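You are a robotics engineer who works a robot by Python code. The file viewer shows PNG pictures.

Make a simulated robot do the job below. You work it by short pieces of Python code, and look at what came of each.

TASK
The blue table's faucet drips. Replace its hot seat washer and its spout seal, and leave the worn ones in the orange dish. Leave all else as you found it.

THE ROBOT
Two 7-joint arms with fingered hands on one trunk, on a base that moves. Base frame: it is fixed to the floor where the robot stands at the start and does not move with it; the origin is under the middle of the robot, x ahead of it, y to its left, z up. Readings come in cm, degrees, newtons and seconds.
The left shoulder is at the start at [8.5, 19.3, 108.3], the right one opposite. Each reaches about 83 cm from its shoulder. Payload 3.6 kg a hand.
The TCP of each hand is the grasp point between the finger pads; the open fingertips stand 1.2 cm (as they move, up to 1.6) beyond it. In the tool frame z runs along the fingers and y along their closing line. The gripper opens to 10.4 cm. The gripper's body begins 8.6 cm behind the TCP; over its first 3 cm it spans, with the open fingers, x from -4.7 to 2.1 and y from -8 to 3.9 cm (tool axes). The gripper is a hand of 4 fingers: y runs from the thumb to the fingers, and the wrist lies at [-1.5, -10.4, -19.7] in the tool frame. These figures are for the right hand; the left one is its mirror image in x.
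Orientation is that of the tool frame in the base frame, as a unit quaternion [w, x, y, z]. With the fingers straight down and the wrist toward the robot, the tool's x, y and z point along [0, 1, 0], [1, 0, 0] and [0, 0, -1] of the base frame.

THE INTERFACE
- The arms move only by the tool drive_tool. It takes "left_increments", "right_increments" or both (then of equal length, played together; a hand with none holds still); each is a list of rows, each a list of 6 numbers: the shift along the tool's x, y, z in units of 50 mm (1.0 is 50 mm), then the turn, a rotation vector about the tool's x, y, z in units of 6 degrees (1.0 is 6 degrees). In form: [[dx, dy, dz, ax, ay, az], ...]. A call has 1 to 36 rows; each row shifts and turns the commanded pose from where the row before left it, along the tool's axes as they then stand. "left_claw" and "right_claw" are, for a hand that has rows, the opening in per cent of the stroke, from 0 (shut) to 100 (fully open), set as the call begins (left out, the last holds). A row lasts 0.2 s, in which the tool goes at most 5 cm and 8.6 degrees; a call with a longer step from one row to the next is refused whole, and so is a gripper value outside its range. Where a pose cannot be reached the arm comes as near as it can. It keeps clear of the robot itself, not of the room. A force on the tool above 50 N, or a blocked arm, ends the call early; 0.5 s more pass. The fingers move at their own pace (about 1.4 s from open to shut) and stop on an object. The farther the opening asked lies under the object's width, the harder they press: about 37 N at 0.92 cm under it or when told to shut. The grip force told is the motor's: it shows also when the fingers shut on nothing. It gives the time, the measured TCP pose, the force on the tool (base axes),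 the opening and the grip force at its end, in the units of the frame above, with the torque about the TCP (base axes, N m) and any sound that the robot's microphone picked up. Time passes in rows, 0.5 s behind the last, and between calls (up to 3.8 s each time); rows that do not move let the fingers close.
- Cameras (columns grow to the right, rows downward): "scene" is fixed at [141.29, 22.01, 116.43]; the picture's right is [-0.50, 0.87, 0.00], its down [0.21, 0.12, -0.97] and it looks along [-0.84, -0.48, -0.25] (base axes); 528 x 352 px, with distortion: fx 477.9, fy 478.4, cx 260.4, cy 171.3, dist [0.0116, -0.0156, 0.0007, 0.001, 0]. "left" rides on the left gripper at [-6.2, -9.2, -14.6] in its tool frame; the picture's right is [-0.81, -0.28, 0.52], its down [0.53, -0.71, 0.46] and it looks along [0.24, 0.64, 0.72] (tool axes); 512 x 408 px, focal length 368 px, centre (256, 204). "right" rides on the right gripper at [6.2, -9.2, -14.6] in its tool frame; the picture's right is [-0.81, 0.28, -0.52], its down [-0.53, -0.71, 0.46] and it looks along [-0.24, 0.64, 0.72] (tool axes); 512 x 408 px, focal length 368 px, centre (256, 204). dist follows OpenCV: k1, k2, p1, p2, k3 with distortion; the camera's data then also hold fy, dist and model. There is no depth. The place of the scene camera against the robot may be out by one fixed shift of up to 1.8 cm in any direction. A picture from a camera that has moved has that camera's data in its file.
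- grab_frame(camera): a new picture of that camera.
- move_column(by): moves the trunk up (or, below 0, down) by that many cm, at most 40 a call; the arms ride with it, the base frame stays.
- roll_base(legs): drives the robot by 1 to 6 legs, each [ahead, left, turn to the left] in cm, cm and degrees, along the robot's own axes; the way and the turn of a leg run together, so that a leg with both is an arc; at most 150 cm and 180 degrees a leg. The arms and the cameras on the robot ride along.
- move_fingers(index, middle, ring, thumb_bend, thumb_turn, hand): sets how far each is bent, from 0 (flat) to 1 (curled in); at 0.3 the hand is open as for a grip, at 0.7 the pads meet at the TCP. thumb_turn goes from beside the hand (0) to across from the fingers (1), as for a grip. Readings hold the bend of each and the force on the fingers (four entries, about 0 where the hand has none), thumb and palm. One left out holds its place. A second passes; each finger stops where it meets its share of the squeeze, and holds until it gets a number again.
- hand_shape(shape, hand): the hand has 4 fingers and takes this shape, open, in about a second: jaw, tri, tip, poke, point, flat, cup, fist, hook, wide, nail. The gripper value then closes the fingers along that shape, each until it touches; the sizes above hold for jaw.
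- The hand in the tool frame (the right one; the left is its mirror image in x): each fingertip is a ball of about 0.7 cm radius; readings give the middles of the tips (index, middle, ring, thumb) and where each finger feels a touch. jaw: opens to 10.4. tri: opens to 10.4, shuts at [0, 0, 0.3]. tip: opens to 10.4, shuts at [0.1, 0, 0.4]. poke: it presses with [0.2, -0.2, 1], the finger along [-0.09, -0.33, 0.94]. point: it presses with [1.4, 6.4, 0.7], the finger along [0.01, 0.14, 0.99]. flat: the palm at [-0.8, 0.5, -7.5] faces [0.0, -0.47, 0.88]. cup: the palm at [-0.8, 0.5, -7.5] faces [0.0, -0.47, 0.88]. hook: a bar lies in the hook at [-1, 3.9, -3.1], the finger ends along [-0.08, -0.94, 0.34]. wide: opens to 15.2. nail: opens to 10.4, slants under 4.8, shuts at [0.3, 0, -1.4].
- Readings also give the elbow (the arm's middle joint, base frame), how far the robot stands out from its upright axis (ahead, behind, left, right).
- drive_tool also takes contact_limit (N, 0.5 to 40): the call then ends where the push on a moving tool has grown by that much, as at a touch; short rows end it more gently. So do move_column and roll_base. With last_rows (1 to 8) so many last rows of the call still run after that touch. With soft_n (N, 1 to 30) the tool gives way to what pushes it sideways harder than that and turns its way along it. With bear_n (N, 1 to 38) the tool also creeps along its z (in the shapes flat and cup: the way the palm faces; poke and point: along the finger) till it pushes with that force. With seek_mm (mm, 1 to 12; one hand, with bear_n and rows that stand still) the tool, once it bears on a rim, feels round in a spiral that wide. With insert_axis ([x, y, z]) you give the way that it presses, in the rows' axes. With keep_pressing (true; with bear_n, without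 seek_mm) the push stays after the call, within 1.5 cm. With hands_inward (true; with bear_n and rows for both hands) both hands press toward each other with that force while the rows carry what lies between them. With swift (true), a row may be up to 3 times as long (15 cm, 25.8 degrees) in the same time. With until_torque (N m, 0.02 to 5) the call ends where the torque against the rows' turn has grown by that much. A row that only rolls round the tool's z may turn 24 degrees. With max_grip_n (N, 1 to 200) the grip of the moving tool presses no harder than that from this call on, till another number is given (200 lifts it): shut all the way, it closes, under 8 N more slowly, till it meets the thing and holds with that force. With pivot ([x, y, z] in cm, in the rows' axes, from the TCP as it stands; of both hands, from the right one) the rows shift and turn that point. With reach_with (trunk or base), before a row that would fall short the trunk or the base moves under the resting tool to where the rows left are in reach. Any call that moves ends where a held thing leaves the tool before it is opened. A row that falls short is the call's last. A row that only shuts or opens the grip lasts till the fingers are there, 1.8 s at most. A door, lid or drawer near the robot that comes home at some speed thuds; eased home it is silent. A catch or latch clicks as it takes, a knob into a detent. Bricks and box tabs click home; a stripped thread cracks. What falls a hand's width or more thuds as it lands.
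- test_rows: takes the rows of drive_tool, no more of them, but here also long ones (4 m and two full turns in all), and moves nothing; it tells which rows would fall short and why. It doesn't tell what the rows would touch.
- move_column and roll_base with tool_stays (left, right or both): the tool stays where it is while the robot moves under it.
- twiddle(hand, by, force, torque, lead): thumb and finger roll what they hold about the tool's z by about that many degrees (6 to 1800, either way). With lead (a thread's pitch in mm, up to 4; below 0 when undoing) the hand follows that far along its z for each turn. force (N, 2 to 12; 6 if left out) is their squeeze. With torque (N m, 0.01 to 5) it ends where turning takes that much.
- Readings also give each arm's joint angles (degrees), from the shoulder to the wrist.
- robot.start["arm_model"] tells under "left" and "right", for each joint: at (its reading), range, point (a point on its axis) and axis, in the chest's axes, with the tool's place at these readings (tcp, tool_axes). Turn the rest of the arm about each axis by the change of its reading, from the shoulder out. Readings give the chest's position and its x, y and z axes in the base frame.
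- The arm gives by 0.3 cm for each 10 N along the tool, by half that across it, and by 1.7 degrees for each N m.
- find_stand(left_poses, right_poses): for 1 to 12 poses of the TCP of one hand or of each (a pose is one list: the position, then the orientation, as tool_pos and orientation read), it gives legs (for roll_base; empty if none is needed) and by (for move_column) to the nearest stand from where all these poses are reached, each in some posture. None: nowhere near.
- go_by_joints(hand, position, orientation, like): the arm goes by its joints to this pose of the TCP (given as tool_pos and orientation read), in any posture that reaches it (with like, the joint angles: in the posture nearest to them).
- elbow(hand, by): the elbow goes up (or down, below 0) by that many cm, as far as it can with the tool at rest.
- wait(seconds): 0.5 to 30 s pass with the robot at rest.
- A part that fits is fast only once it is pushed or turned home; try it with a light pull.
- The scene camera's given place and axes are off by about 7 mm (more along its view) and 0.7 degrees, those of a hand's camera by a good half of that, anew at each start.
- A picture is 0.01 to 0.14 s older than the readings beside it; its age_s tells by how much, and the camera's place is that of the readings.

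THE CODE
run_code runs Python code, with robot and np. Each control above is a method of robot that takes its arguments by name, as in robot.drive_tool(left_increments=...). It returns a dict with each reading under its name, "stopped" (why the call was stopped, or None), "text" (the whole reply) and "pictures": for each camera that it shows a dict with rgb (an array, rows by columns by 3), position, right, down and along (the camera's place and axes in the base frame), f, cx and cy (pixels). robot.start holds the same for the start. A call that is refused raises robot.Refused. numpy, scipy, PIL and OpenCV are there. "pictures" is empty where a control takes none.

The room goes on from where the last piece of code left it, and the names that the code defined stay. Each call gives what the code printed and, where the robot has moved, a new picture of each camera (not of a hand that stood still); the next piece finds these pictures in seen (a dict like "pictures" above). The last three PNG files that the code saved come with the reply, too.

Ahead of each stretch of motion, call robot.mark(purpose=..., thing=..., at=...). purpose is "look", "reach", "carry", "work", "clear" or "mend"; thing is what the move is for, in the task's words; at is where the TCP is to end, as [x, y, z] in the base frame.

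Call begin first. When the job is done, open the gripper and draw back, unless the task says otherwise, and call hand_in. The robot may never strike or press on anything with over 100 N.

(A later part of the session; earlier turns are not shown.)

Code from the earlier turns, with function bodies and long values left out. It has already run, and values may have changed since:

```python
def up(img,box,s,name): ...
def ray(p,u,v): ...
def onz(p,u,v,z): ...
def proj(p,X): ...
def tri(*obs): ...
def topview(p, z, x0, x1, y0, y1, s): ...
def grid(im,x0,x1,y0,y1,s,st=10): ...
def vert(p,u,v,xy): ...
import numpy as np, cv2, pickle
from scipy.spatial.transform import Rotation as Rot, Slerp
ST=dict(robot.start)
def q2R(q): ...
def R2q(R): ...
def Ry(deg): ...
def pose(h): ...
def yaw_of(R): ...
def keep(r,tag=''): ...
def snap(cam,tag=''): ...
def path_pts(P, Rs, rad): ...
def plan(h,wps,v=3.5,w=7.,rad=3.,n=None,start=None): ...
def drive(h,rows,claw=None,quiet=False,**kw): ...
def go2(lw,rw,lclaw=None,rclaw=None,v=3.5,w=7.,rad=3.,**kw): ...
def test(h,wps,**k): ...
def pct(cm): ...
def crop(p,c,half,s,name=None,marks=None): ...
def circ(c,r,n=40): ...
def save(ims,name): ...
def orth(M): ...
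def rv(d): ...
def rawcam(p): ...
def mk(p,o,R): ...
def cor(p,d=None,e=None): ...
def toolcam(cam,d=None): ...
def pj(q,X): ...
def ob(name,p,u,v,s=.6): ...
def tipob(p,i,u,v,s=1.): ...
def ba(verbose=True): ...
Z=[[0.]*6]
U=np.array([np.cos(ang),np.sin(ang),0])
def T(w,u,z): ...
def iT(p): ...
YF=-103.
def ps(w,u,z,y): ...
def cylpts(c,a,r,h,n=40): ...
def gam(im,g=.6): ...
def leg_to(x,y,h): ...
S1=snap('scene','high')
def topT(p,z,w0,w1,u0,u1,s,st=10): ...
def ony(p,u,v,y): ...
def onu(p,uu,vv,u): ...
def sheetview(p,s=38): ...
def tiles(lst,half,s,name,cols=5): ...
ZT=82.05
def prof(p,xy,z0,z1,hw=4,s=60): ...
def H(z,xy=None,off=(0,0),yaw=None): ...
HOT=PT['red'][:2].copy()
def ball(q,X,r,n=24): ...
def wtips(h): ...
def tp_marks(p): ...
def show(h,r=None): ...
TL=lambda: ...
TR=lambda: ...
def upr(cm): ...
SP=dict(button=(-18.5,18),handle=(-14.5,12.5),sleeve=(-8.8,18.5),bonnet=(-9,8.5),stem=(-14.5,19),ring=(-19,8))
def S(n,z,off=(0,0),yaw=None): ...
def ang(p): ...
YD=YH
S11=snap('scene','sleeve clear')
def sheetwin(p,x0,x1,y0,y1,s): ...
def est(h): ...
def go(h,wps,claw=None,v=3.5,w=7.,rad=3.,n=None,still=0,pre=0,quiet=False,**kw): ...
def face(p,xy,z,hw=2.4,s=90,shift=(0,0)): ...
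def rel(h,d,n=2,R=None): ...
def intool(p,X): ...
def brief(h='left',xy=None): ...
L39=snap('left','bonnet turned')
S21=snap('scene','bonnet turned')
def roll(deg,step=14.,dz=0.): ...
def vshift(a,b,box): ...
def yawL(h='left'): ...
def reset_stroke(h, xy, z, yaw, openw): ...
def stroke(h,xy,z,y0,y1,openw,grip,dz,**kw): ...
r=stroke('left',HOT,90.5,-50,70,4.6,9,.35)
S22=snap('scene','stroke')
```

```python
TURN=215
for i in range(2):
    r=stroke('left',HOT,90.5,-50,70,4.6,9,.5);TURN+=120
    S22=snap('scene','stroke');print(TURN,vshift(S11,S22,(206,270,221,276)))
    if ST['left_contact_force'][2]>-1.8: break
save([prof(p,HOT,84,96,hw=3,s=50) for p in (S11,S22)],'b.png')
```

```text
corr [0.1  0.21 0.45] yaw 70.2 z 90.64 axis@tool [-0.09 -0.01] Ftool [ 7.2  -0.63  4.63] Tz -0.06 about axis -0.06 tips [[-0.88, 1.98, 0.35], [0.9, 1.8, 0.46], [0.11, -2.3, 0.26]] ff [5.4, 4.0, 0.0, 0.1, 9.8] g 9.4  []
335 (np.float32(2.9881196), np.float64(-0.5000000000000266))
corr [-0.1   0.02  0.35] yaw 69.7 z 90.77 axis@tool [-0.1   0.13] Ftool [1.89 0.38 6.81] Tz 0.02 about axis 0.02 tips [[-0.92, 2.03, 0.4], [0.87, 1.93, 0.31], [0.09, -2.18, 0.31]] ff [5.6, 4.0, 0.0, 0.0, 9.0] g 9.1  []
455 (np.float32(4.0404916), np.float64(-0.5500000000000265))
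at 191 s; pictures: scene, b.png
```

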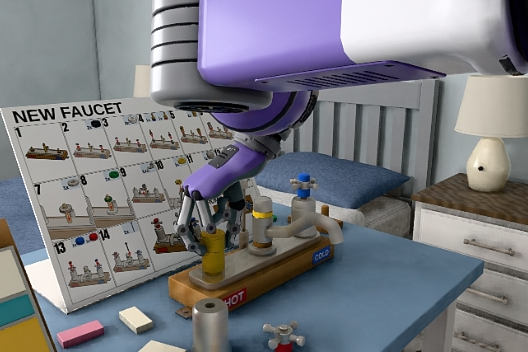

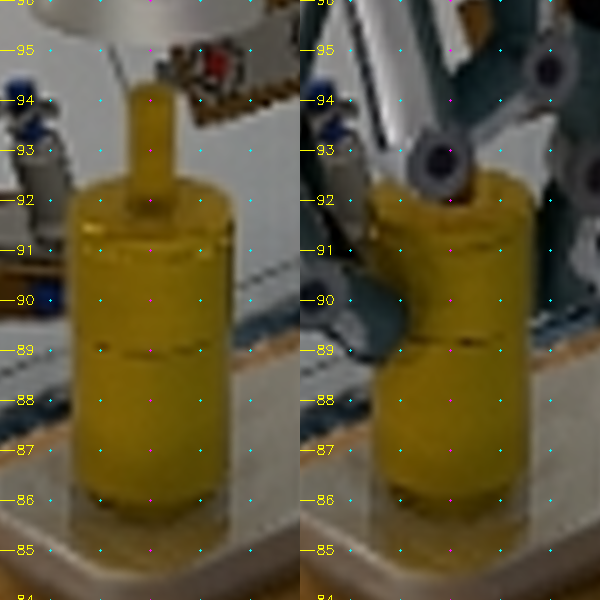

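```python
robot.mark(purpose='work',thing='hot bonnet',at=[*map(float,HOT),91.8])
r=drive('left',Z+roll(-110,15.,.7),claw=pct(4.6),quiet=True)
r=keep(robot.hand_shape(shape='tip',hand='left'))
r=go('left',[H(91.75,yaw=YF-40)],claw=pct(4.0),n=4,quiet=True);brief()
r=keep(robot.twiddle(hand='left',by=-360,force=6,lead=-1.75));show('left',r);brief()
L40=snap('left','twiddled');S23=snap('scene','twiddled')
save([prof(p,HOT,84,96,hw=3,s=50) for p in (S22,S23)],'b.png')
```

```text
yaw -39.9 z 91.71 axis@tool [-0.09 -0.02] Ftool [-0.26  0.68 -0.3 ] Tz 0.00 about axis -0.00 tips [[0.01, 2.73, 0.44], [0.06, -2.85, 0.31]] ff [0.1, 0.0, 0.0, 0.0, 0.1] g 0.0  []
[left] t=241.4 pos [ 89.62 -15.88  91.97] T [-0.02 10.21 91.97] yaw 20.5 tilt [ 0.1 -0.3] F [-0.2, 0.3, 1.1] Tq [0.0, 0.01, 0.0] gap 4.07 grip 0.0
    tips [[0.01, 2.73, 0.44], [0.92, -0.45, -4.76], [2.51, -0.74, -5.56], [0.06, -2.85, 0.31]] ff [0.0, 0.0, 0.0, 0.0, 0.1, 0.0] q [103.8, 18.1, -93.0, 95.2, 42.2, -90.3, 99.1]
     fingers rolled: -360.0 | strokes: 5
yaw 20.5 z 91.97 axis@tool [-0.03  0.01] Ftool [-0.16 -0.32 -1.1 ] Tz 0.00 about axis 0.00 tips [[0.01, 2.73, 0.44], [0.06, -2.85, 0.31]] ff [0.0, 0.0, 0.0, 0.0, 0.1] g 0.0  []
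at 241 s; pictures: scene, left, b.png
```

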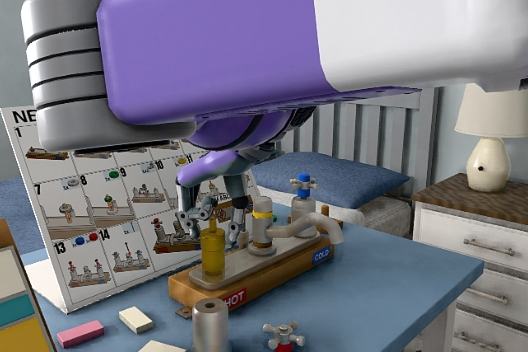

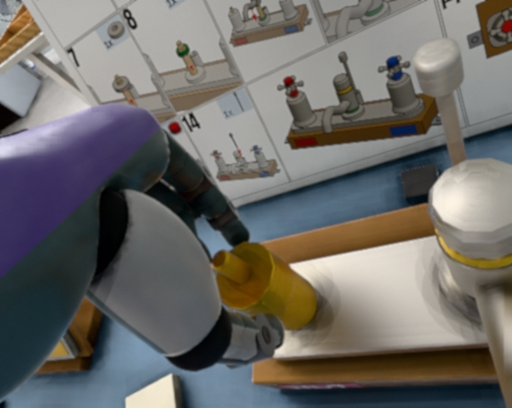

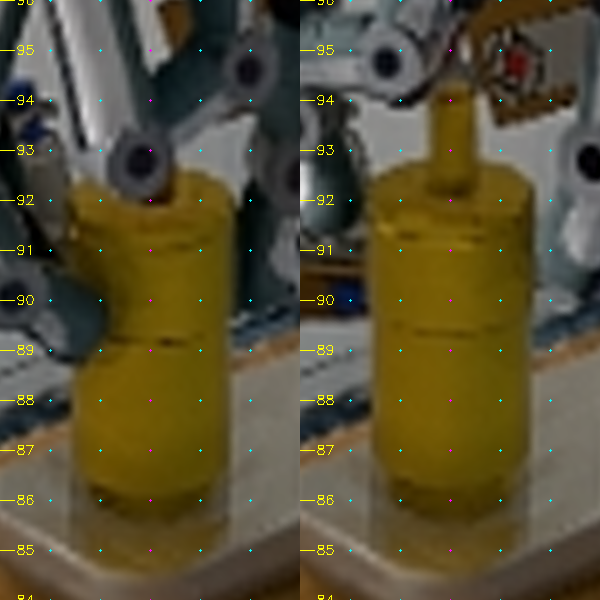

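```python
print([l for l in ST['text'].split('\n') if 'allow' in l],ST['left_elbow'])
for y in (-70,-100,-130):
    print(y,robot.test_rows(left_increments=roll(y-yawL(),15.))['text'][:300])
AM=robot.start['arm_model']
def fk(h,q):
    m=AM[h];pts=np.array(m['point'],float);ax=np.array(m['axis'],float);Tm=np.eye(4);out=[]
    for i in range(7):
        out.append((Tm@[*pts[i],1])[:3])
        R=Rot.from_rotvec(ax[i]/np.linalg.norm(ax[i])*np.radians(q[i]-m['at'][i])).as_matrix();A=np.eye(4);A[:3,:3]=R;A[:3,3]=pts[i]-R@pts[i];Tm=Tm@A
    cp=np.array(ST['chest position']);CA=np.array(ST['chest axes']).T
    return cp+CA@(Tm@[*m['tcp'],1])[:3],CA@Tm[:3,:3]@np.array(m['tool_axes']).T,[cp+CA@o for o in out]
p,R,J=fk('left',ST['left_joint angles']);print(p,pose('left')[0],yaw_of(R)-YF,[iT(j) for j in J])
```

```text
[] [118.29, -2.11, 114.96]
-70 every row is in reach
left fingertips at the last pose, as now bent (base frame): [[86.9, -16.2, 91.6], [90.1, -16.7, 96.8], [90.6, -18.2, 97.6], [92.4, -15.5, 91.7]]
-100 every row is in reach
left fingertips at the last pose, as now bent (base frame): [[87.1, -14.8, 91.6], [89.6, -16.8, 96.8], [89.2, -18.4, 97.6], [92.2, -17.0, 91.7]]
-130 every row is in reach
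left fingertips at the last pose, as now bent (base frame): [[88.0, -13.7, 91.6], [89.1, -16.7, 96.8], [88.0, -17.9, 97.6], [91.3, -18.1, 91.7]]
[ 89.53 -15.83  91.95] [ 89.62 -15.88  91.97] 20.43454083487501 [array([-49.46,  20.87, 120.73]), array([-49.56,  27.67, 120.73]), array([-40.87,  30.71, 119.06]), array([-19.68,  35.04, 114.84]), array([-14.83,  26.8 , 113.44]), array([-10.45,   7.8 , 111.62]), array([ -7.33,   8.97, 107.25])]
at 241 s; pictures: scene
```

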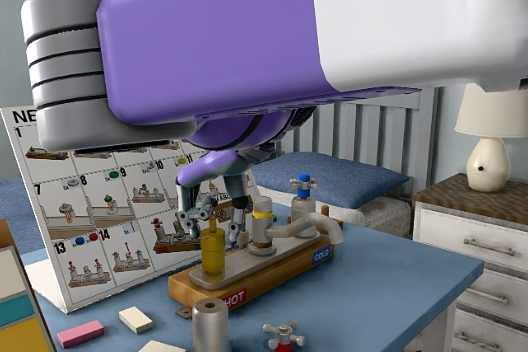

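```python
def stroke(h,xy,z,y0,y1,openw,grip,dz,step=14.,**kw):
    e=np.clip(reset_stroke(h,xy,z,y0,openw),-.7,.7)
    r=drive(h,[[*map(float,e/5),0,0,0]]+Z*3+([upr(dz)] if dz else [])+roll(y1-y0,step),claw=0,max_grip_n=grip,quiet=True,**kw);print('corr',e,end=' ');brief(h,xy)
    return r
TURN=815
for i in range(2):
    r=stroke('left',HOT,91.75,-100,70,4.2,9,.45);TURN+=170
    if ST['left_contact_force'][2]>-1.8: break
S24=snap('scene','stroke');L41=snap('left','stroke')
save([prof(p,HOT,84,96,hw=3,s=50) for p in (S23,S24)],'b.png')
```

```text
corr [ 0.22 -0.01  0.27] yaw 70.1 z 92.19 axis@tool [ 0.14 -0.05] Ftool [ 7.37 -0.24  0.9 ] Tz -0.05 about axis -0.05 tips [[-0.03, 2.06, 0.37], [0.2, -2.34, 0.27]] ff [7.7, 0.1, 0.1, 0.0, 8.7] g 9.1  []
at 248 s; pictures: scene, left, b.png
```

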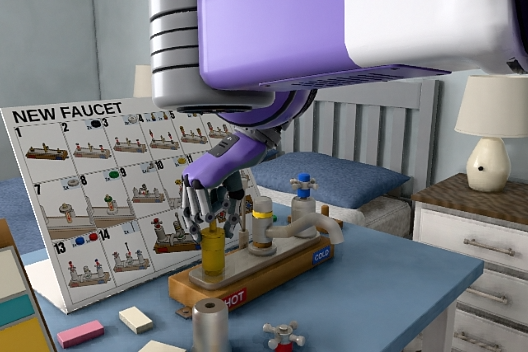

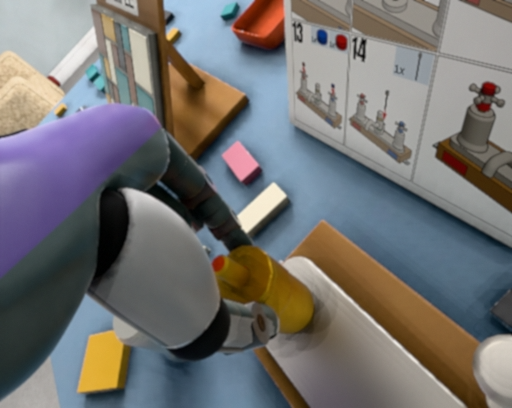

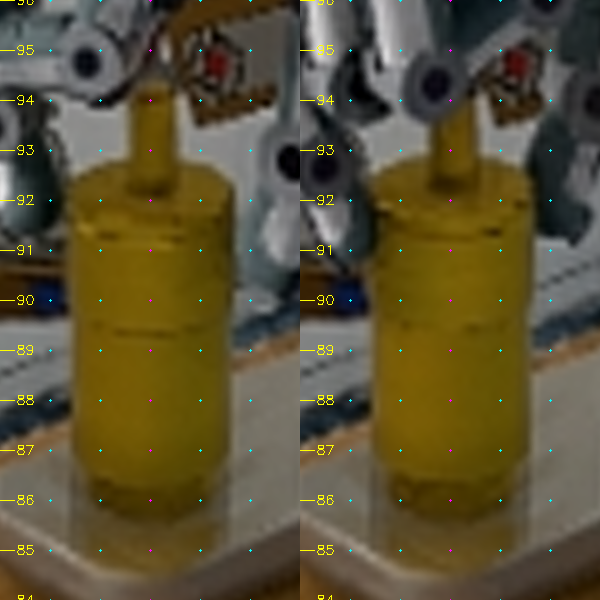

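```python
r=drive('left',[[.03,0,-.025,0,0,0]]*2+[upr(.125)],quiet=True);brief()
S25=snap('scene','pull');save([prof(p,HOT,84,96,hw=3,s=40) for p in (S24,S25)],'b.png')
```

```text
yaw 70.0 z 92.40 axis@tool [0.08 0.05] Ftool [ 3.28 -1.14  5.76] Tz -0.03 about axis -0.03 tips [[-0.03, 2.06, 0.37], [-0.14, -2.34, 0.29]] ff [6.8, 0.0, 0.0, 0.0, 8.1] g 9.1  []
at 249 s; pictures: scene, b.png
```

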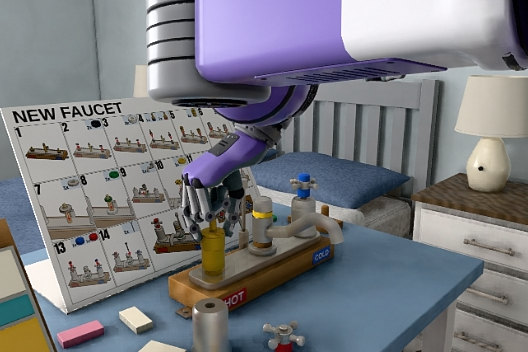

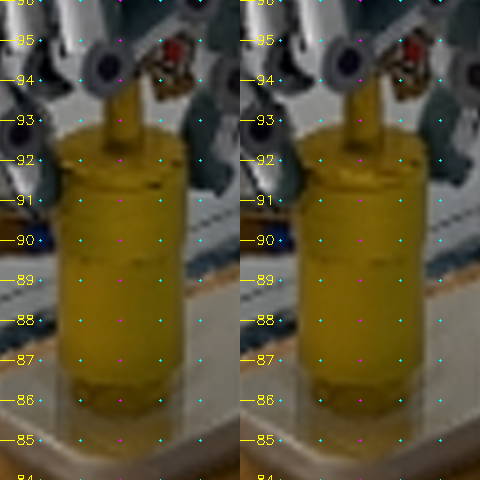

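```python
def stroke(h,xy,z,y0,y1,openw,grip,dz,step=14.,lead=0.,**kw):
    e=np.clip(reset_stroke(h,xy,z,y0,openw),-.9,.9)
    r=drive(h,[[*map(float,e/5),0,0,0]]+Z*3+roll(y1-y0,step)+([upr(dz/2)]*2 if dz else []),claw=0,max_grip_n=grip,quiet=True,**kw);print('corr',e,end=' ');brief(h,xy)
    return r
TURN=985
for i in range(3):
    r=stroke('left',HOT,91.8,-100,70,4.2,9,.5);TURN+=170
    if ST['left_contact_force'][2]>-2: break
S26=snap('scene','stroke');L41=snap('left','stroke');print(TURN)
save([prof(p,HOT,84,96,hw=3,s=40) for p in (S25,S26)],'b.png')
```

```text
corr [0.09 0.06 0.85] yaw 70.0 z 91.92 axis@tool [-0.1  -0.01] Ftool [ 6.03 -0.71  4.96] Tz -0.06 about axis -0.06 tips [[0.0, 2.13, 0.45], [0.01, -2.2, 0.42]] ff [7.7, 0.1, 0.0, 0.1, 8.7] g 8.9  []
corr [ 0.04 -0.03  0.37] yaw 70.2 z 92.04 axis@tool [0.05 0.06] Ftool [ 3.77 -0.68  6.09] Tz -0.03 about axis -0.03 tips [[0.0, 1.99, 0.52], [-0.03, -2.27, 0.23]] ff [7.7, 0.0, 0.1, 0.0, 7.9] g 9.1  []
corr [-0.01 -0.06  0.46] yaw 70.0 z 92.28 axis@tool [ 0.07 -0.05] Ftool [-0.16 -0.61  0.3 ] Tz 0.00 about axis -0.00 tips [[-0.03, 1.95, 0.38], [-0.16, -2.28, 0.27]] ff [8.0, 0.0, 0.0, 0.0, 8.1] g 9.2  []
1495
at 277 s; pictures: scene, left, b.png
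```

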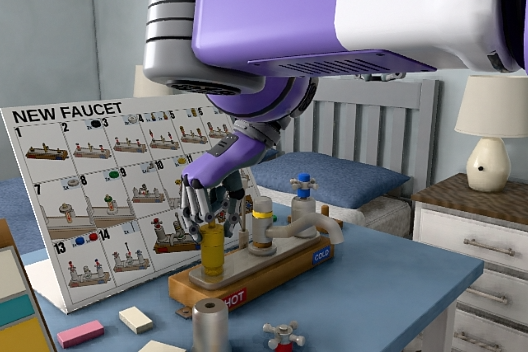

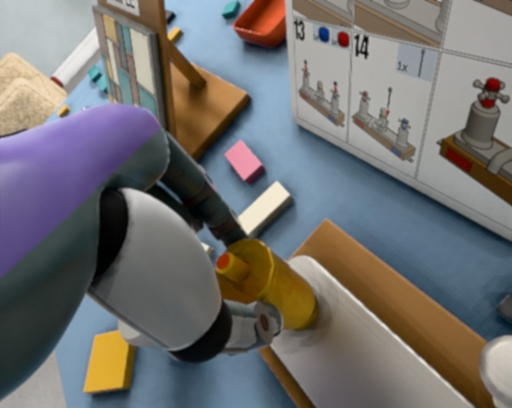

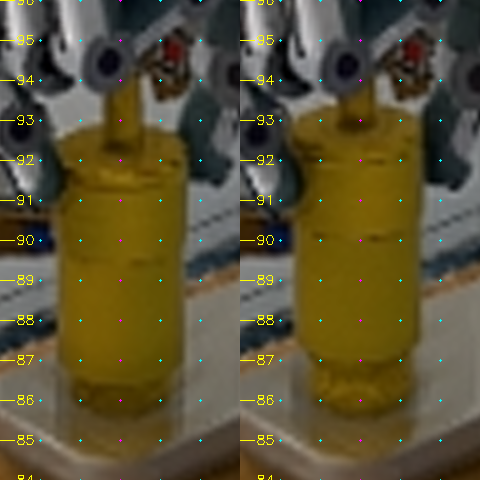

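```python
robot.mark(purpose='carry',thing='hot bonnet',at=list(map(float,S('bonnet',87)[0])))
r=drive('left',[upr(.3),upr(.5)]+[upr(.6)]*5,contact_limit=5,quiet=True);brief()
S27=snap('scene','bonnet half');L42=snap('left','bonnet half')
save([prof(S27,HOT,84,99,hw=3.5,s=50)],'b.png')
```

```text
yaw 70.0 z 96.07 axis@tool [ 0.05 -0.01] Ftool [ 0.25 -0.17  2.  ] Tz 0.00 about axis -0.00 tips [[-0.08, 2.15, 0.39], [0.01, -2.28, 0.3]] ff [8.6, 0.1, 0.0, 0.0, 8.6] g 9.3  []
at 279 s; pictures: scene, left, b.png
```

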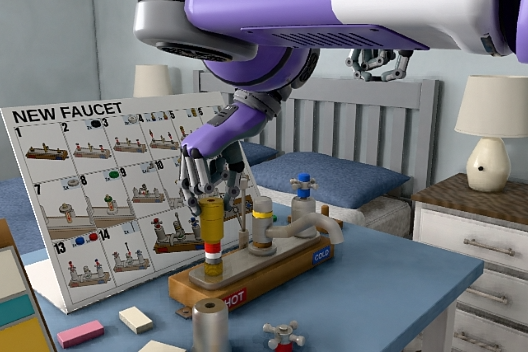

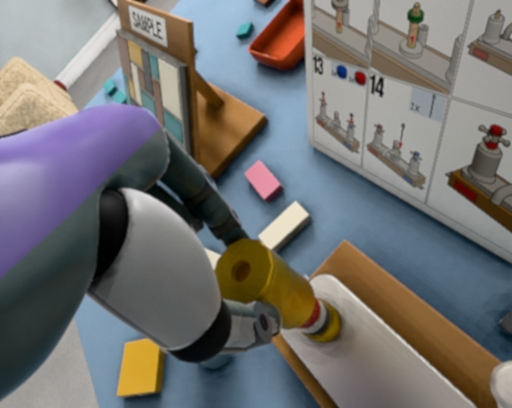

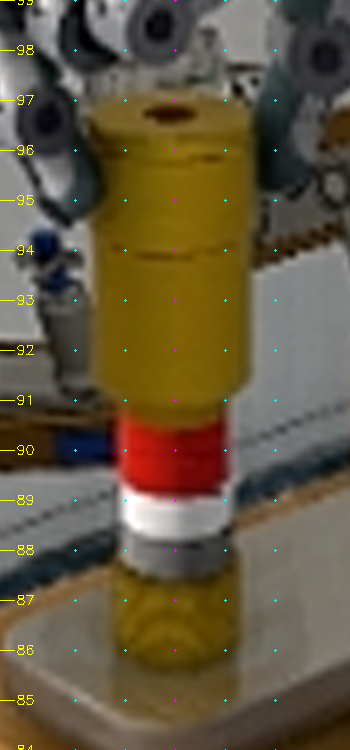

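```python
r=go('left',[H(100.4,yaw=YF+70)],v=1.5,contact_limit=5,quiet=True);assert ST['stopped'] is None
r=go('left',[H(101.2,yaw=YF+60),S('bonnet',100.5,yaw=YF+10),S('bonnet',94,yaw=YD),S('bonnet',87.7)],rad=[1,4,2],w=7.5,quiet=True)
r=go('left',[S('bonnet',86)],v=.2,contact_limit=2.5)
L43=snap('left','bonnet down')
robot.mark(purpose='clear',thing='hot bonnet',at=list(map(float,S('bonnet',91)[0])))
r=drive('left',Z*2+[upr(.8),upr(1.4),upr(1.6)],claw=pct(4.8),quiet=True)
L44=snap('left','bonnet parked')
robot.mark(purpose='reach',thing='hot stem',at=[*map(float,HOT),91])
r=go('left',[S('bonnet',97),H(99),H(96.5)],rad=[4,2],claw=pct(4.2))
L45=snap('left','above stem');S28=snap('scene','above stem');q=cor(L45)
save([crop(L44,(276,295),60,5,marks=[tp_marks(L44)]),crop(L45,(300,305),50,6,marks=[(proj(q,circ([*HOT,86.1],1.25)),(255,255,0)),(proj(q,circ([*HOT,94.25],.5)),(255,0,0))]),prof(S28,HOT,84,96,hw=3,s=50)],'a.png');print(ST['left_elbow'])
```

```text
[left] t=287.5 pos [89.96 -6.74 86.55] T [-9.    8.48 86.55] yaw -36.4 tilt [ 0.2 -0.2] F [0.3, 0.5, 0.8] Tq [0.01, -0.02, 0.02] gap 2.82 grip 8.6
    tips [[-0.08, 2.15, 0.39], [0.76, -0.2, -5.9], [2.51, -0.44, -6.65], [-0.11, -2.29, 0.32]] ff [8.8, 0.1, 0.0, 0.0, 8.6, 0.1] q [116.6, 29.6, -118.3, 114.3, 39.0, -46.2, 73.3]
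     left_touch: [[0.03, 1.54, 0.39], -, -, [-0.06, -1.69, 0.22]] | stopped in row 10 (left hand): the force on the tool changed by as much as was asked; the commanded pose now lies on the row's line, as far along as the tool got
[left] t=291.8 pos [ 89.7  -15.77  96.57] T [-0.14 10.26 96.57] yaw -35.8 tilt [-0.4  0.2] F [0.2, 0.7, -1.0] Tq [0.03, -0.01, -0.01] gap 4.17 grip 0.0
    tips [[0.03, 2.76, 0.45], [0.76, -0.26, -4.76], [2.55, -0.7, -5.52], [0.02, -2.91, 0.28]] ff [0.0, 0.0, 0.0, 0.0, 0.0, 0.0] q [129.2, 29.3, -115.8, 99.9, 72.1, -39.5, 46.2]
[124.53, -1.54, 126.03]
at 292 s; pictures: scene, left, a.png
```

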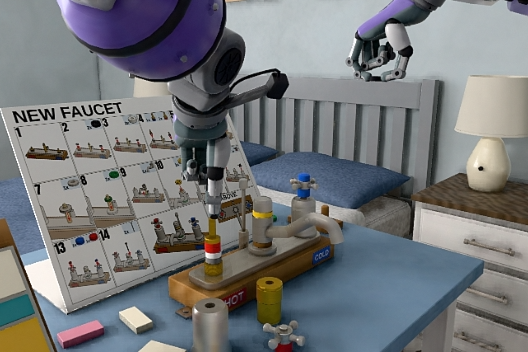

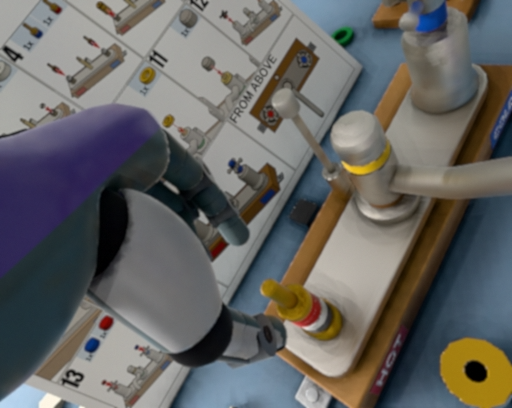

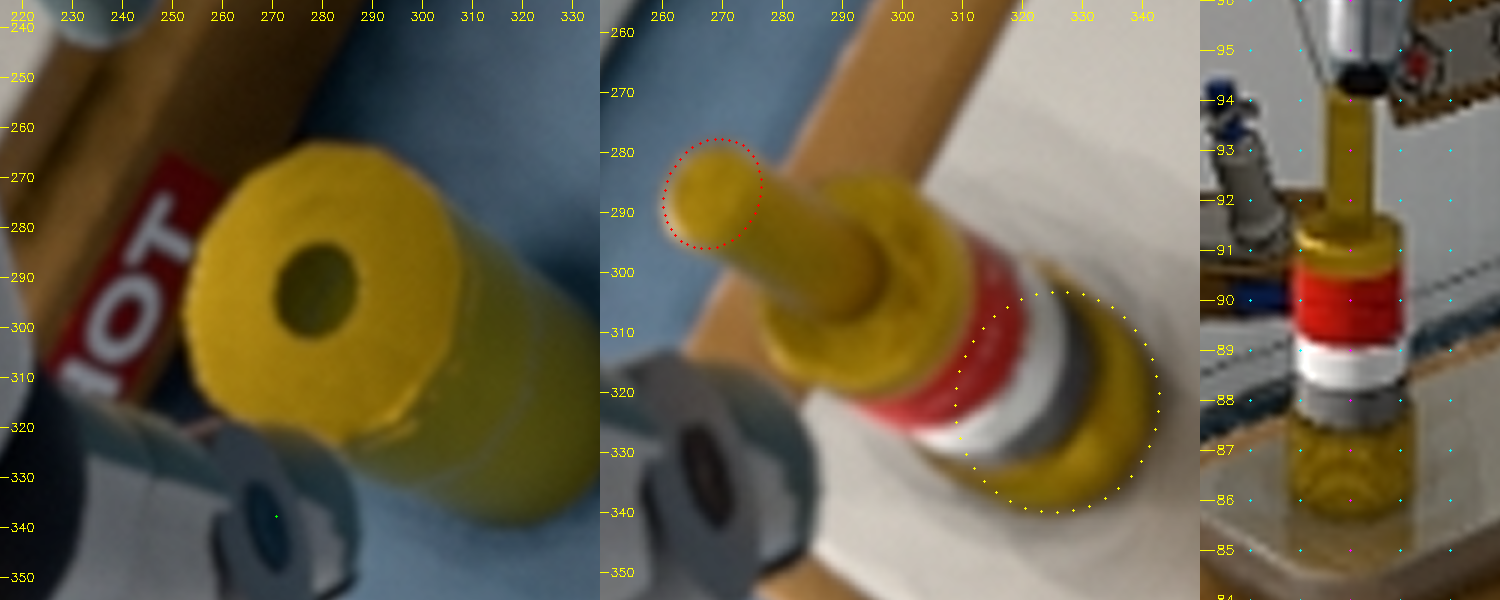

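```python
BON=onz(cor(L44),278.8,292.6,ZT+5.65);print(BON,iT(BON))
SP['stem']=(-18.8,6.5);SP['ring']=(-17,-9)
r=go('left',[H(91.35,off=(-.05,-.05))],claw=pct(3.8),v=1.3,contact_limit=4,quiet=True);brief()
L46=snap('left','at stem')
robot.mark(purpose='work',thing='hot stem',at=[*map(float,HOT),95])
r=drive('left',Z*2,claw=0,max_grip_n=8,quiet=True);brief()
L47=snap('left','stem gripped');G_stem=dict(pose=est('left'),tips=np.array(ST['left_fingertips']))
r=drive('left',[upr(.15)]*2+[upr(.3)]*2+[upr(.5)]*5,contact_limit=8,quiet=True);brief()
L48=snap('left','stem lifted');S29=snap('scene','stem lifted')
save([crop(L47,(256,275),50,5,marks=[tp_marks(L47)]),crop(L48,(276,290),50,5,marks=[tp_marks(L48)]),prof(S29,HOT,86,96,hw=3,s=50)],'a.png')
```

```text
[90.07 -6.5  87.7 ] [-9.26  8.53 87.7 ]
yaw -36.2 z 91.37 axis@tool [ 0.07 -0.22] Ftool [-0.64 -0.95 -0.3 ] Tz -0.01 about axis -0.01 tips [[-0.02, 2.6, 0.34], [0.07, -2.74, 0.32]] ff [0.0, 0.1, 0.1, 0.0, 0.0] g 0.0  []
yaw -36.2 z 91.36 axis@tool [ 0.08 -0.21] Ftool [ 0.56 -0.04  0.4 ] Tz -0.03 about axis -0.03 tips [[-0.18, 1.38, 0.48], [-0.03, -1.88, 0.34]] ff [4.5, 0.0, 0.0, 0.0, 4.5] g 5.2  []
yaw -36.1 z 94.65 axis@tool [ 0.06 -0.22] Ftool [-1.22 -0.13  1.5 ] Tz 0.00 about axis -0.00 tips [[-0.18, 1.38, 0.48], [-0.02, -1.85, 0.27]] ff [6.9, 0.0, 0.0, 0.0, 6.9] g 8.1  []
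at 299 s; pictures: scene, left, a.png
```

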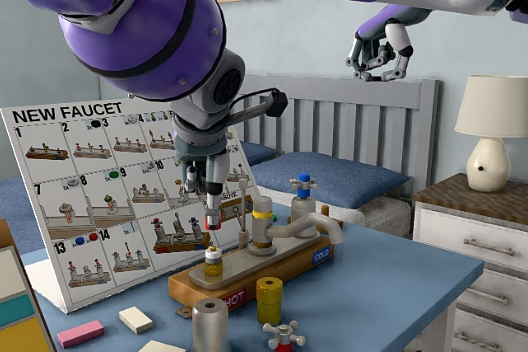

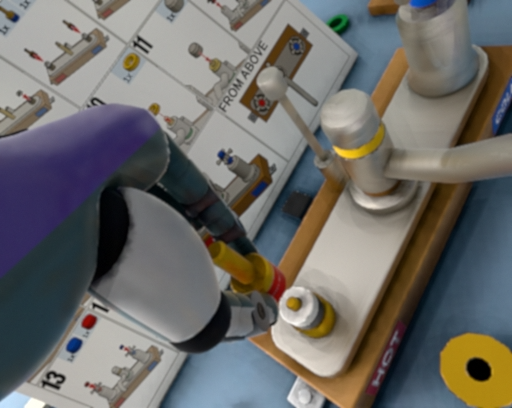

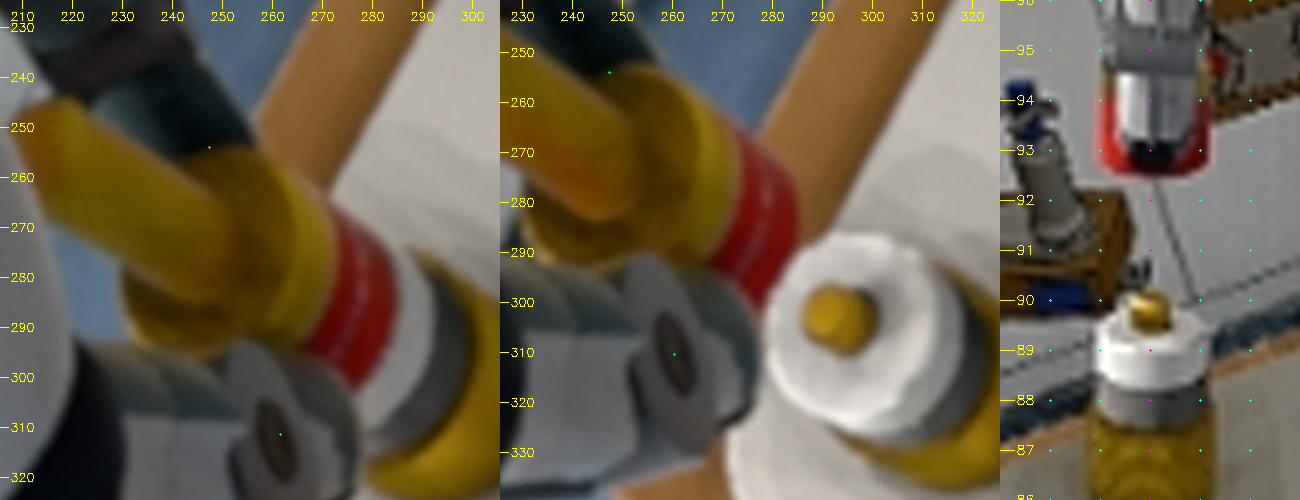

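```python
robot.mark(purpose='carry',thing='hot stem',at=list(map(float,S('stem',83.9)[0])))
r=go('left',[H(96),S('stem',94.5),S('stem',84.8)],rad=[1.5,5],quiet=True)
r=go('left',[S('stem',83.2)],v=.2,contact_limit=2.)
L49=snap('left','stem down')
robot.mark(purpose='clear',thing='hot stem',at=list(map(float,S('stem',89)[0])))
r=drive('left',Z*2+[upr(.8),upr(1.4),upr(1.6)],claw=pct(3.8),quiet=True)
L50=snap('left','stem parked')
robot.mark(purpose='reach',thing='white ring of the hot valve',at=[*map(float,HOT),87.6])
r=go('left',[S('stem',95),H(96),H(94)],rad=[4,1.5],quiet=True)
r=keep(robot.hand_shape(shape='nail',hand='left'))
r=go('left',[H(89.8,off=(-.2,-.05))],claw=pct(3.6),v=.9,n=7)
L51=snap('left','above ring');S30=snap('scene','above ring');q=cor(L51)
save([crop(L50,(276,285),55,5,marks=[tp_marks(L50)]),crop(L51,(260,280),55,5,marks=[tp_marks(L51),(proj(q,circ([*HOT,89.4],1.1)),(255,0,0)),(proj(q,circ([*HOT,90.1],.3)),(255,0,0))]),prof(S30,HOT,85,96,hw=3,s=50)],'a.png')
```

```text
[left] t=303.3 pos [90.22  3.32 83.72] T [-18.86   6.47  83.72] yaw -35.8 tilt [-0.2 -0.1] F [0.3, -0.1, 0.2] Tq [0.01, -0.01, 0.01] gap 1.62 grip 8.2
    tips [[-0.18, 1.38, 0.48], [0.71, -0.2, -5.9], [2.58, -0.55, -6.5], [-0.02, -1.85, 0.27]] ff [7.3, 0.0, 0.1, 0.0, 7.0, 0.1] q [109.5, 26.1, -121.3, 128.7, 22.3, -62.4, 90.7]
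     left_touch: [[-0.04, 0.85, 0.37], -, -, [-0.11, -1.14, 0.29]] | stopped in row 9 (left hand): the force on the tool changed by as much as was asked; the commanded pose now lies on the row's line, as far along as the tool got
[left] t=310.9 pos [ 89.61 -16.05  89.85] T [ 0.15 10.23 89.85] yaw -36.2 tilt [0.3 0.1] F [0.1, 1.2, 0.4] Tq [-0.01, -0.01, 0.02] gap 3.59 grip 0.0
    tips [[-0.27, 2.47, -1.44], [0.91, -0.38, -4.65], [2.57, -0.7, -5.53], [-0.11, -2.67, -1.47]] ff [0.1, 0.0, 0.0, 0.1, 0.1, 0.0] q [121.2, 27.5, -117.4, 96.0, 62.6, -35.9, 49.8]
at 311 s; pictures: scene, left, a.png
```

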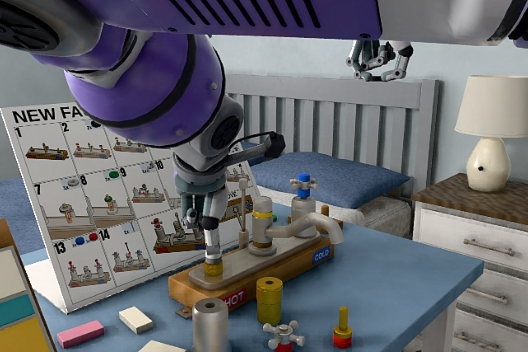

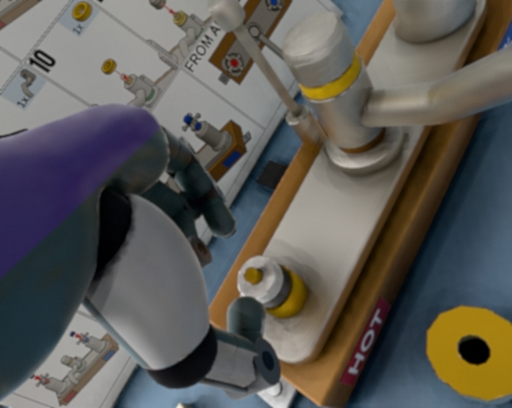

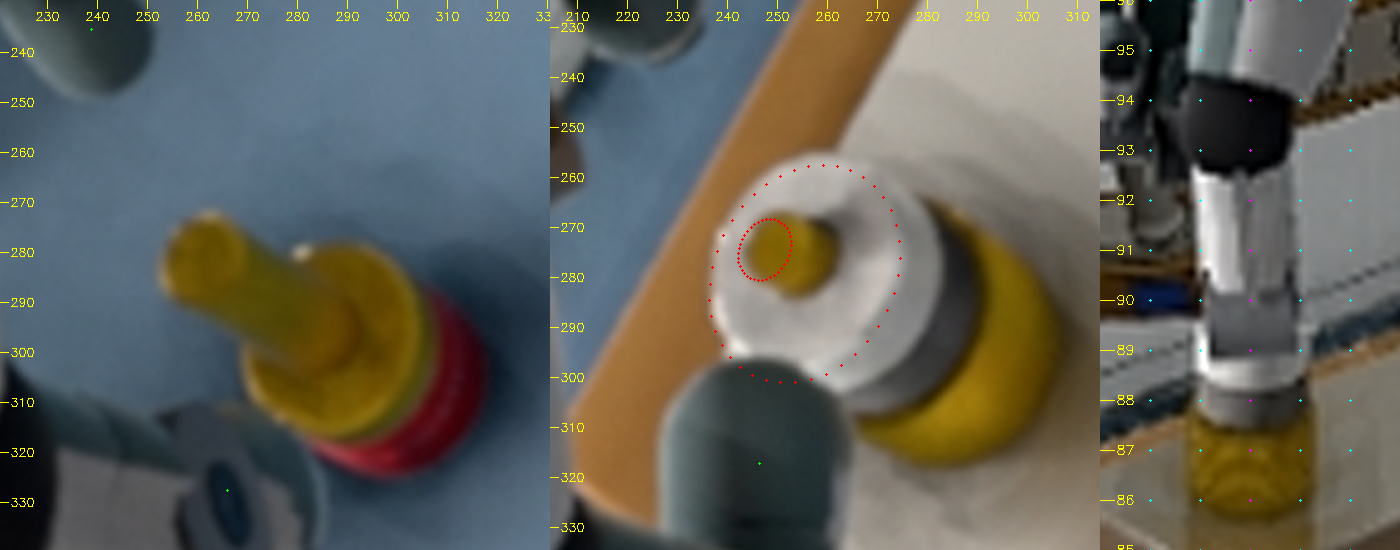

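```python
STM=onz(cor(L50),261.7,281.5,ZT+4.7);print(STM,iT(STM),iT(onz(cor(L50),286.5,298.5,ZT+1.9)))
c=onz(TL(),256.8,277.8,89.85-89.5);print(c)
dx,dy=c[0]+.22,c[1]+.08
r=drive('left',[[dx/10,dy/10,.1,0,0,0]]*2+[[0,0,.12,0,0,0],[0,0,.085,0,0,0]],claw=pct(3.3),quiet=True);brief()
L52=snap('left','at ring')
robot.mark(purpose='work',thing='white ring of the hot valve',at=[*map(float,HOT),91])
r=drive('left',Z*3,claw=0,max_grip_n=5);
L53=snap('left','ring gripped');G_ring=dict(pose=est('left'),tips=np.array(ST['left_fingertips']))
r=drive('left',[upr(.15)]*2+[upr(.3)]*2+[upr(.5)]*5,contact_limit=6,quiet=True);brief()
L54=snap('left','ring lifted');S31=snap('scene','ring lifted')
save([crop(L52,(240,270),45,5,marks=[tp_marks(L52)]),crop(L53,(240,270),45,5,marks=[tp_marks(L53)]),crop(L54,(255,280),45,5,marks=[tp_marks(L54)]),prof(S31,HOT,86,95,hw=3,s=50)],'a.png')
```

```text
[90.25  3.64 86.75] [-19.18   6.43  86.75] [-19.18   6.53  83.95]
[-0.32 -0.21  0.35]
yaw -36.2 z 87.97 axis@tool [-0.04  0.06] Ftool [0.52 0.32 0.2 ] Tz 0.01 about axis 0.01 tips [[-0.19, 2.28, -1.27], [-0.13, -2.41, -1.48]] ff [0.0, 0.1, 0.1, 0.1, 0.0] g 0.1  []
[left] t=313.9 pos [ 89.63 -15.9   87.99] T [-0.   10.22 87.99] yaw -36.2 tilt [-0.1  0.4] F [-0.4, -0.5, -0.3] Tq [0.02, -0.01, 0.01] gap 1.61 grip 3.1
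    tips [[-0.29, 1.48, -1.26], [0.9, -0.46, -5.34], [2.52, -0.67, -6.1], [-0.19, -1.81, -1.48]] ff [4.0, 0.0, 0.0, 0.0, 2.6, 0.1] q [120.1, 27.0, -118.7, 95.3, 60.2, -34.1, 51.9]
     left_touch: [[-0.21, 0.95, -1.12], -, -, [-0.27, -1.21, -1.47]]
yaw -36.0 z 91.28 axis@tool [-0.06  0.05] Ftool [ 1.05 -0.28  0.59] Tz 0.05 about axis 0.05 tips [[-0.29, 1.48, -1.26], [-0.32, -1.82, -1.52]] ff [3.5, 0.1, 0.1, 0.1, 3.6] g 3.1  []
at 316 s; pictures: scene, left, a.png
```

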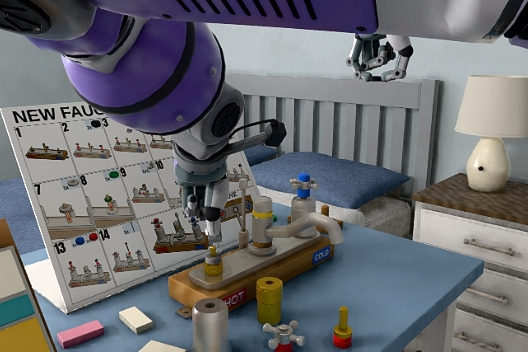

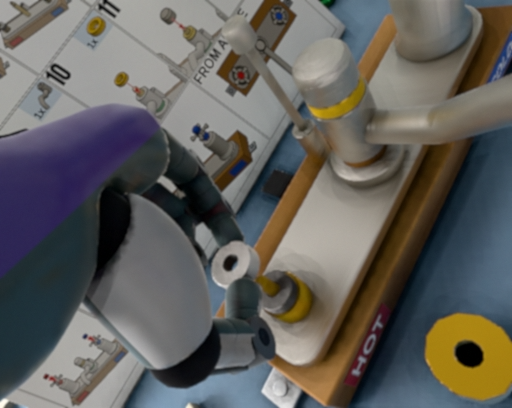

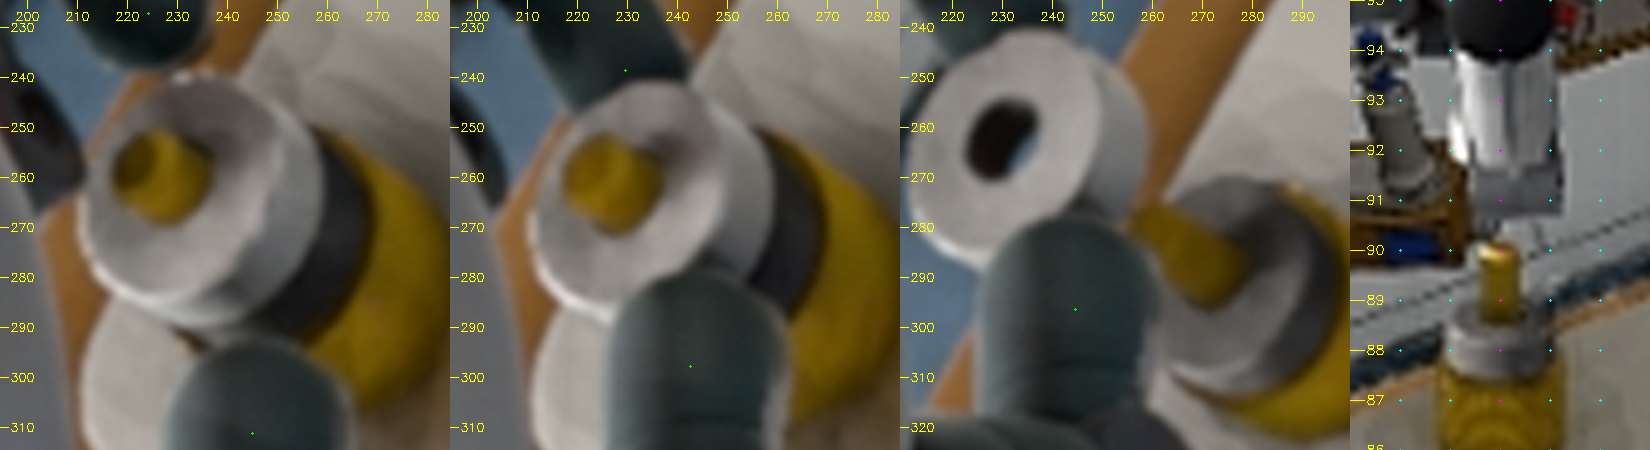

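```python
def onu2(p,uu,vv,u):
    o,d=ray(cor(p),uu,vv);t=(u-iT(o)[1])/(d@U);return iT(o+t*d)
print('spout arch',onu2(S1,316,213,0),onu2(S1,287,226,0),onu2(S1,337,243,0))
robot.mark(purpose='carry',thing='white ring of the hot valve',at=list(map(float,S('ring',81.3)[0])))
wp=[H(95),(T(-12,7,98.5),YD),S('ring',97.5),S('ring',82.3)]
test('left',wp)
r=go('left',wp,rad=[2,5,5],max_grip_n=6,quiet=True)
r=go('left',[S('ring',80.7)],v=.2,contact_limit=2.)
L55=snap('left','ring down')
robot.mark(purpose='clear',thing='white ring of the hot valve',at=list(map(float,S('ring',85)[0])))
r=drive('left',Z*2+[upr(.4),upr(.9),upr(1.2)],claw=pct(3.3),quiet=True)
L56=snap('left','ring parked')
save([crop(L55,(240,270),45,5,marks=[tp_marks(L55)]),crop(L56,(255,280),45,5,marks=[tp_marks(L56)])],'a.png')
```

```text
spout arch [-10.03  -0.    94.65] [-4.92  0.   91.46] [-13.62   0.    91.27]
every row is in reach
left fingertips at the last pose, as now bent (base frame): [[73.4, 4.2, 83.5], [75.6, 4.5, 87.5], [76.8, 3.5, 88.3], [75.8, 6.4, 83.7]]
[left] t=321.5 pos [74.72  4.85 81.29] T [-16.86  -8.97  81.29] yaw -36.0 tilt [ 0.1 -0.2] F [0.3, 0.3, 0.4] Tq [-0.02, -0.01, 0.04] gap 1.67 grip 3.7
    tips [[-0.27, 1.43, -1.43], [0.91, -0.32, -5.39], [2.52, -0.67, -6.1], [-0.32, -1.82, -1.52]] ff [4.6, 0.0, 0.0, 0.0, 3.7, 0.0] q [101.5, -0.9, -113.1, 100.9, 31.4, -63.7, 86.7]
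     left_touch: [[-0.32, 1.13, -1.25], -, -, [-0.29, -1.16, -1.49]] | stopped in row 8 (left hand): the force on the tool changed by as much as was asked; the commanded pose now lies on the row's line, as far along as the tool got
at 324 s; pictures: scene, left, a.png
```

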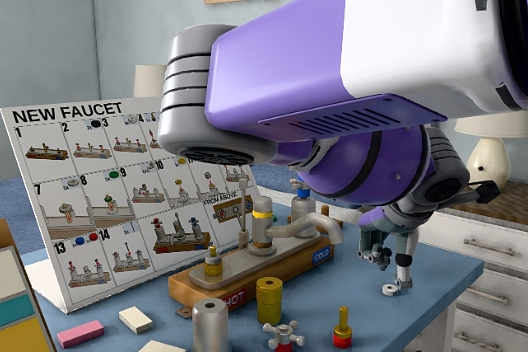

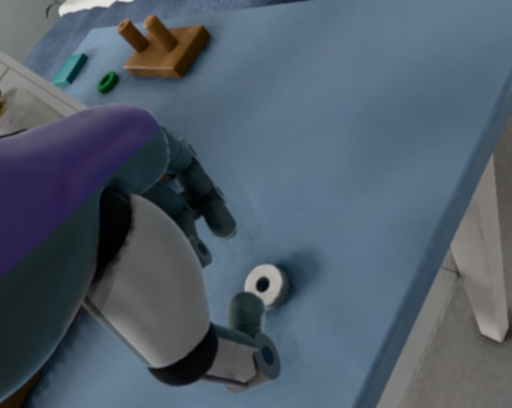

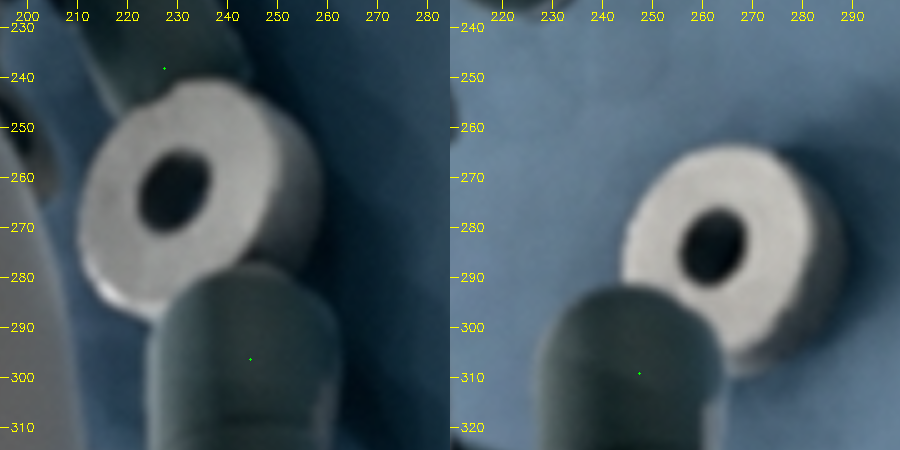

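```python
RNG=onz(cor(L56),262.2,283.8,ZT+.87);print(RNG,iT(RNG))
robot.mark(purpose='reach',thing='worn seat washer',at=[*map(float,HOT),87.2])
r=go('left',[S('ring',97.5),(T(-12,7,98.5),YD),H(95.5,off=(-.25,-.12)),H(89.0,off=(-.25,-.12))],rad=[5,5,2],claw=pct(3.3))
L57=snap('left','above worn washer');q=cor(L57)
crop(L57,(255,275),45,6,'a.png',marks=[tp_marks(L57),(proj(q,circ([*HOT,88.65],1.0)),(255,0,0)),(proj(q,circ([*HOT,90.2],.3)),(255,0,0))]);
```

```text
[74.67  5.3  82.92] [-17.29  -9.13  82.92]
[left] t=327.2 pos [ 89.89 -16.11  88.89] T [ 0.15 10.52 88.89] yaw -36.0 tilt [0.  0.4] F [-0.3, 0.2, -0.6] Tq [-0.01, -0.01, -0.01] gap 3.47 grip 0.0
    tips [[-0.19, 2.46, -1.29], [0.89, -0.38, -4.72], [2.43, -0.76, -5.65], [-0.24, -2.36, -1.44]] ff [0.1, 0.1, 0.1, 0.0, 0.1, 0.1] q [111.1, 31.0, -104.5, 95.8, 59.5, -43.3, 43.0]
at 327 s; pictures: scene, left, a.png
```

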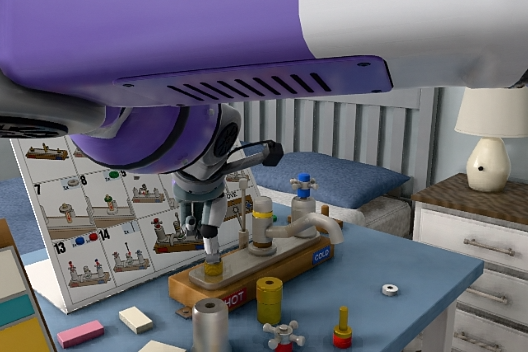

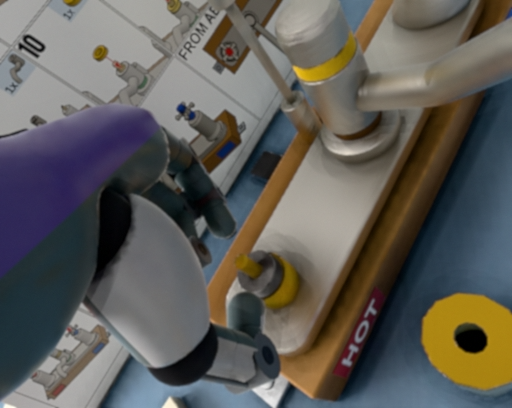

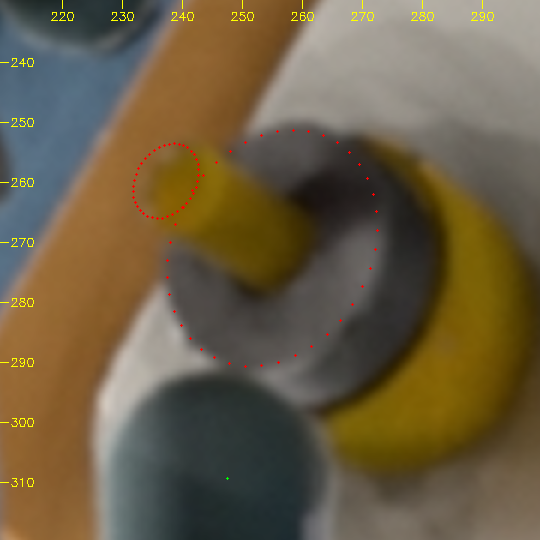

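```python
p,R=est('left');c=onz(TL(),255.5,270.3,p[2]-88.65);print(p,c)
dx,dy=c[0]+.27,c[1]+.1;dz=p[2]-87.2
r=drive('left',[[dx/10,dy/10,dz/15,0,0,0]]*2+[[0,0,dz/15,0,0,0]],contact_limit=4,quiet=True);brief()
L58=snap('left','at worn washer')
robot.mark(purpose='work',thing='worn seat washer',at=[*map(float,HOT),91])
r=drive('left',Z*3,claw=0,max_grip_n=6);
L59=snap('left','worn washer gripped');G_ww=dict(pose=est('left'),tips=np.array(ST['left_fingertips']))
r=drive('left',[upr(.15)]*2+[upr(.3)]*2+[upr(.5)]*6,contact_limit=6,quiet=True);brief()
L60=snap('left','worn washer lifted');S32=snap('scene','worn washer lifted')
save([crop(L58,(240,270),45,5,marks=[tp_marks(L58)]),crop(L59,(240,270),45,5,marks=[tp_marks(L59)]),crop(L60,(255,280),45,5,marks=[tp_marks(L60)]),prof(S32,HOT,85,94,hw=3,s=50)],'a.png')
```

```text
[ 89.95 -16.11  88.84] [-0.45  0.09  0.19]
yaw -36.0 z 87.29 axis@tool [-0.25 -0.01] Ftool [ 0.64  1.09 -0.81] Tz -0.04 about axis -0.04 tips [[-0.19, 2.46, -1.29], [-0.24, -2.36, -1.44]] ff [0.0, 0.1, 0.0, 0.0, 0.0] g 0.0  []
[left] t=330.2 pos [ 89.73 -16.08  87.32] T [ 0.15 10.36 87.32] yaw -36.0 tilt [0.  0.4] F [0.0, -0.1, 2.3] Tq [0.0, 0.02, -0.01] gap 1.67 grip 5.8
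    tips [[-0.32, 1.57, -1.3], [0.87, -0.4, -5.56], [2.52, -0.62, -6.38], [-0.25, -1.63, -1.54]] ff [6.8, 0.0, 0.0, 0.0, 8.1, 0.1] q [108.9, 30.1, -104.7, 94.0, 57.7, -42.1, 43.2]
     left_touch: [[-0.1, 1.08, -0.77], -, -, [-0.25, -1.25, -1.32]]
yaw -36.0 z 91.17 axis@tool [-0.07 -0.19] Ftool [-0.23 -0.2   0.3 ] Tz 0.02 about axis 0.02 tips [[-0.32, 1.54, -1.3], [-0.28, -1.8, -1.53]] ff [3.3, 0.0, 0.1, 0.0, 3.0] g 3.3  []
at 333 s; pictures: scene, left, a.png
```

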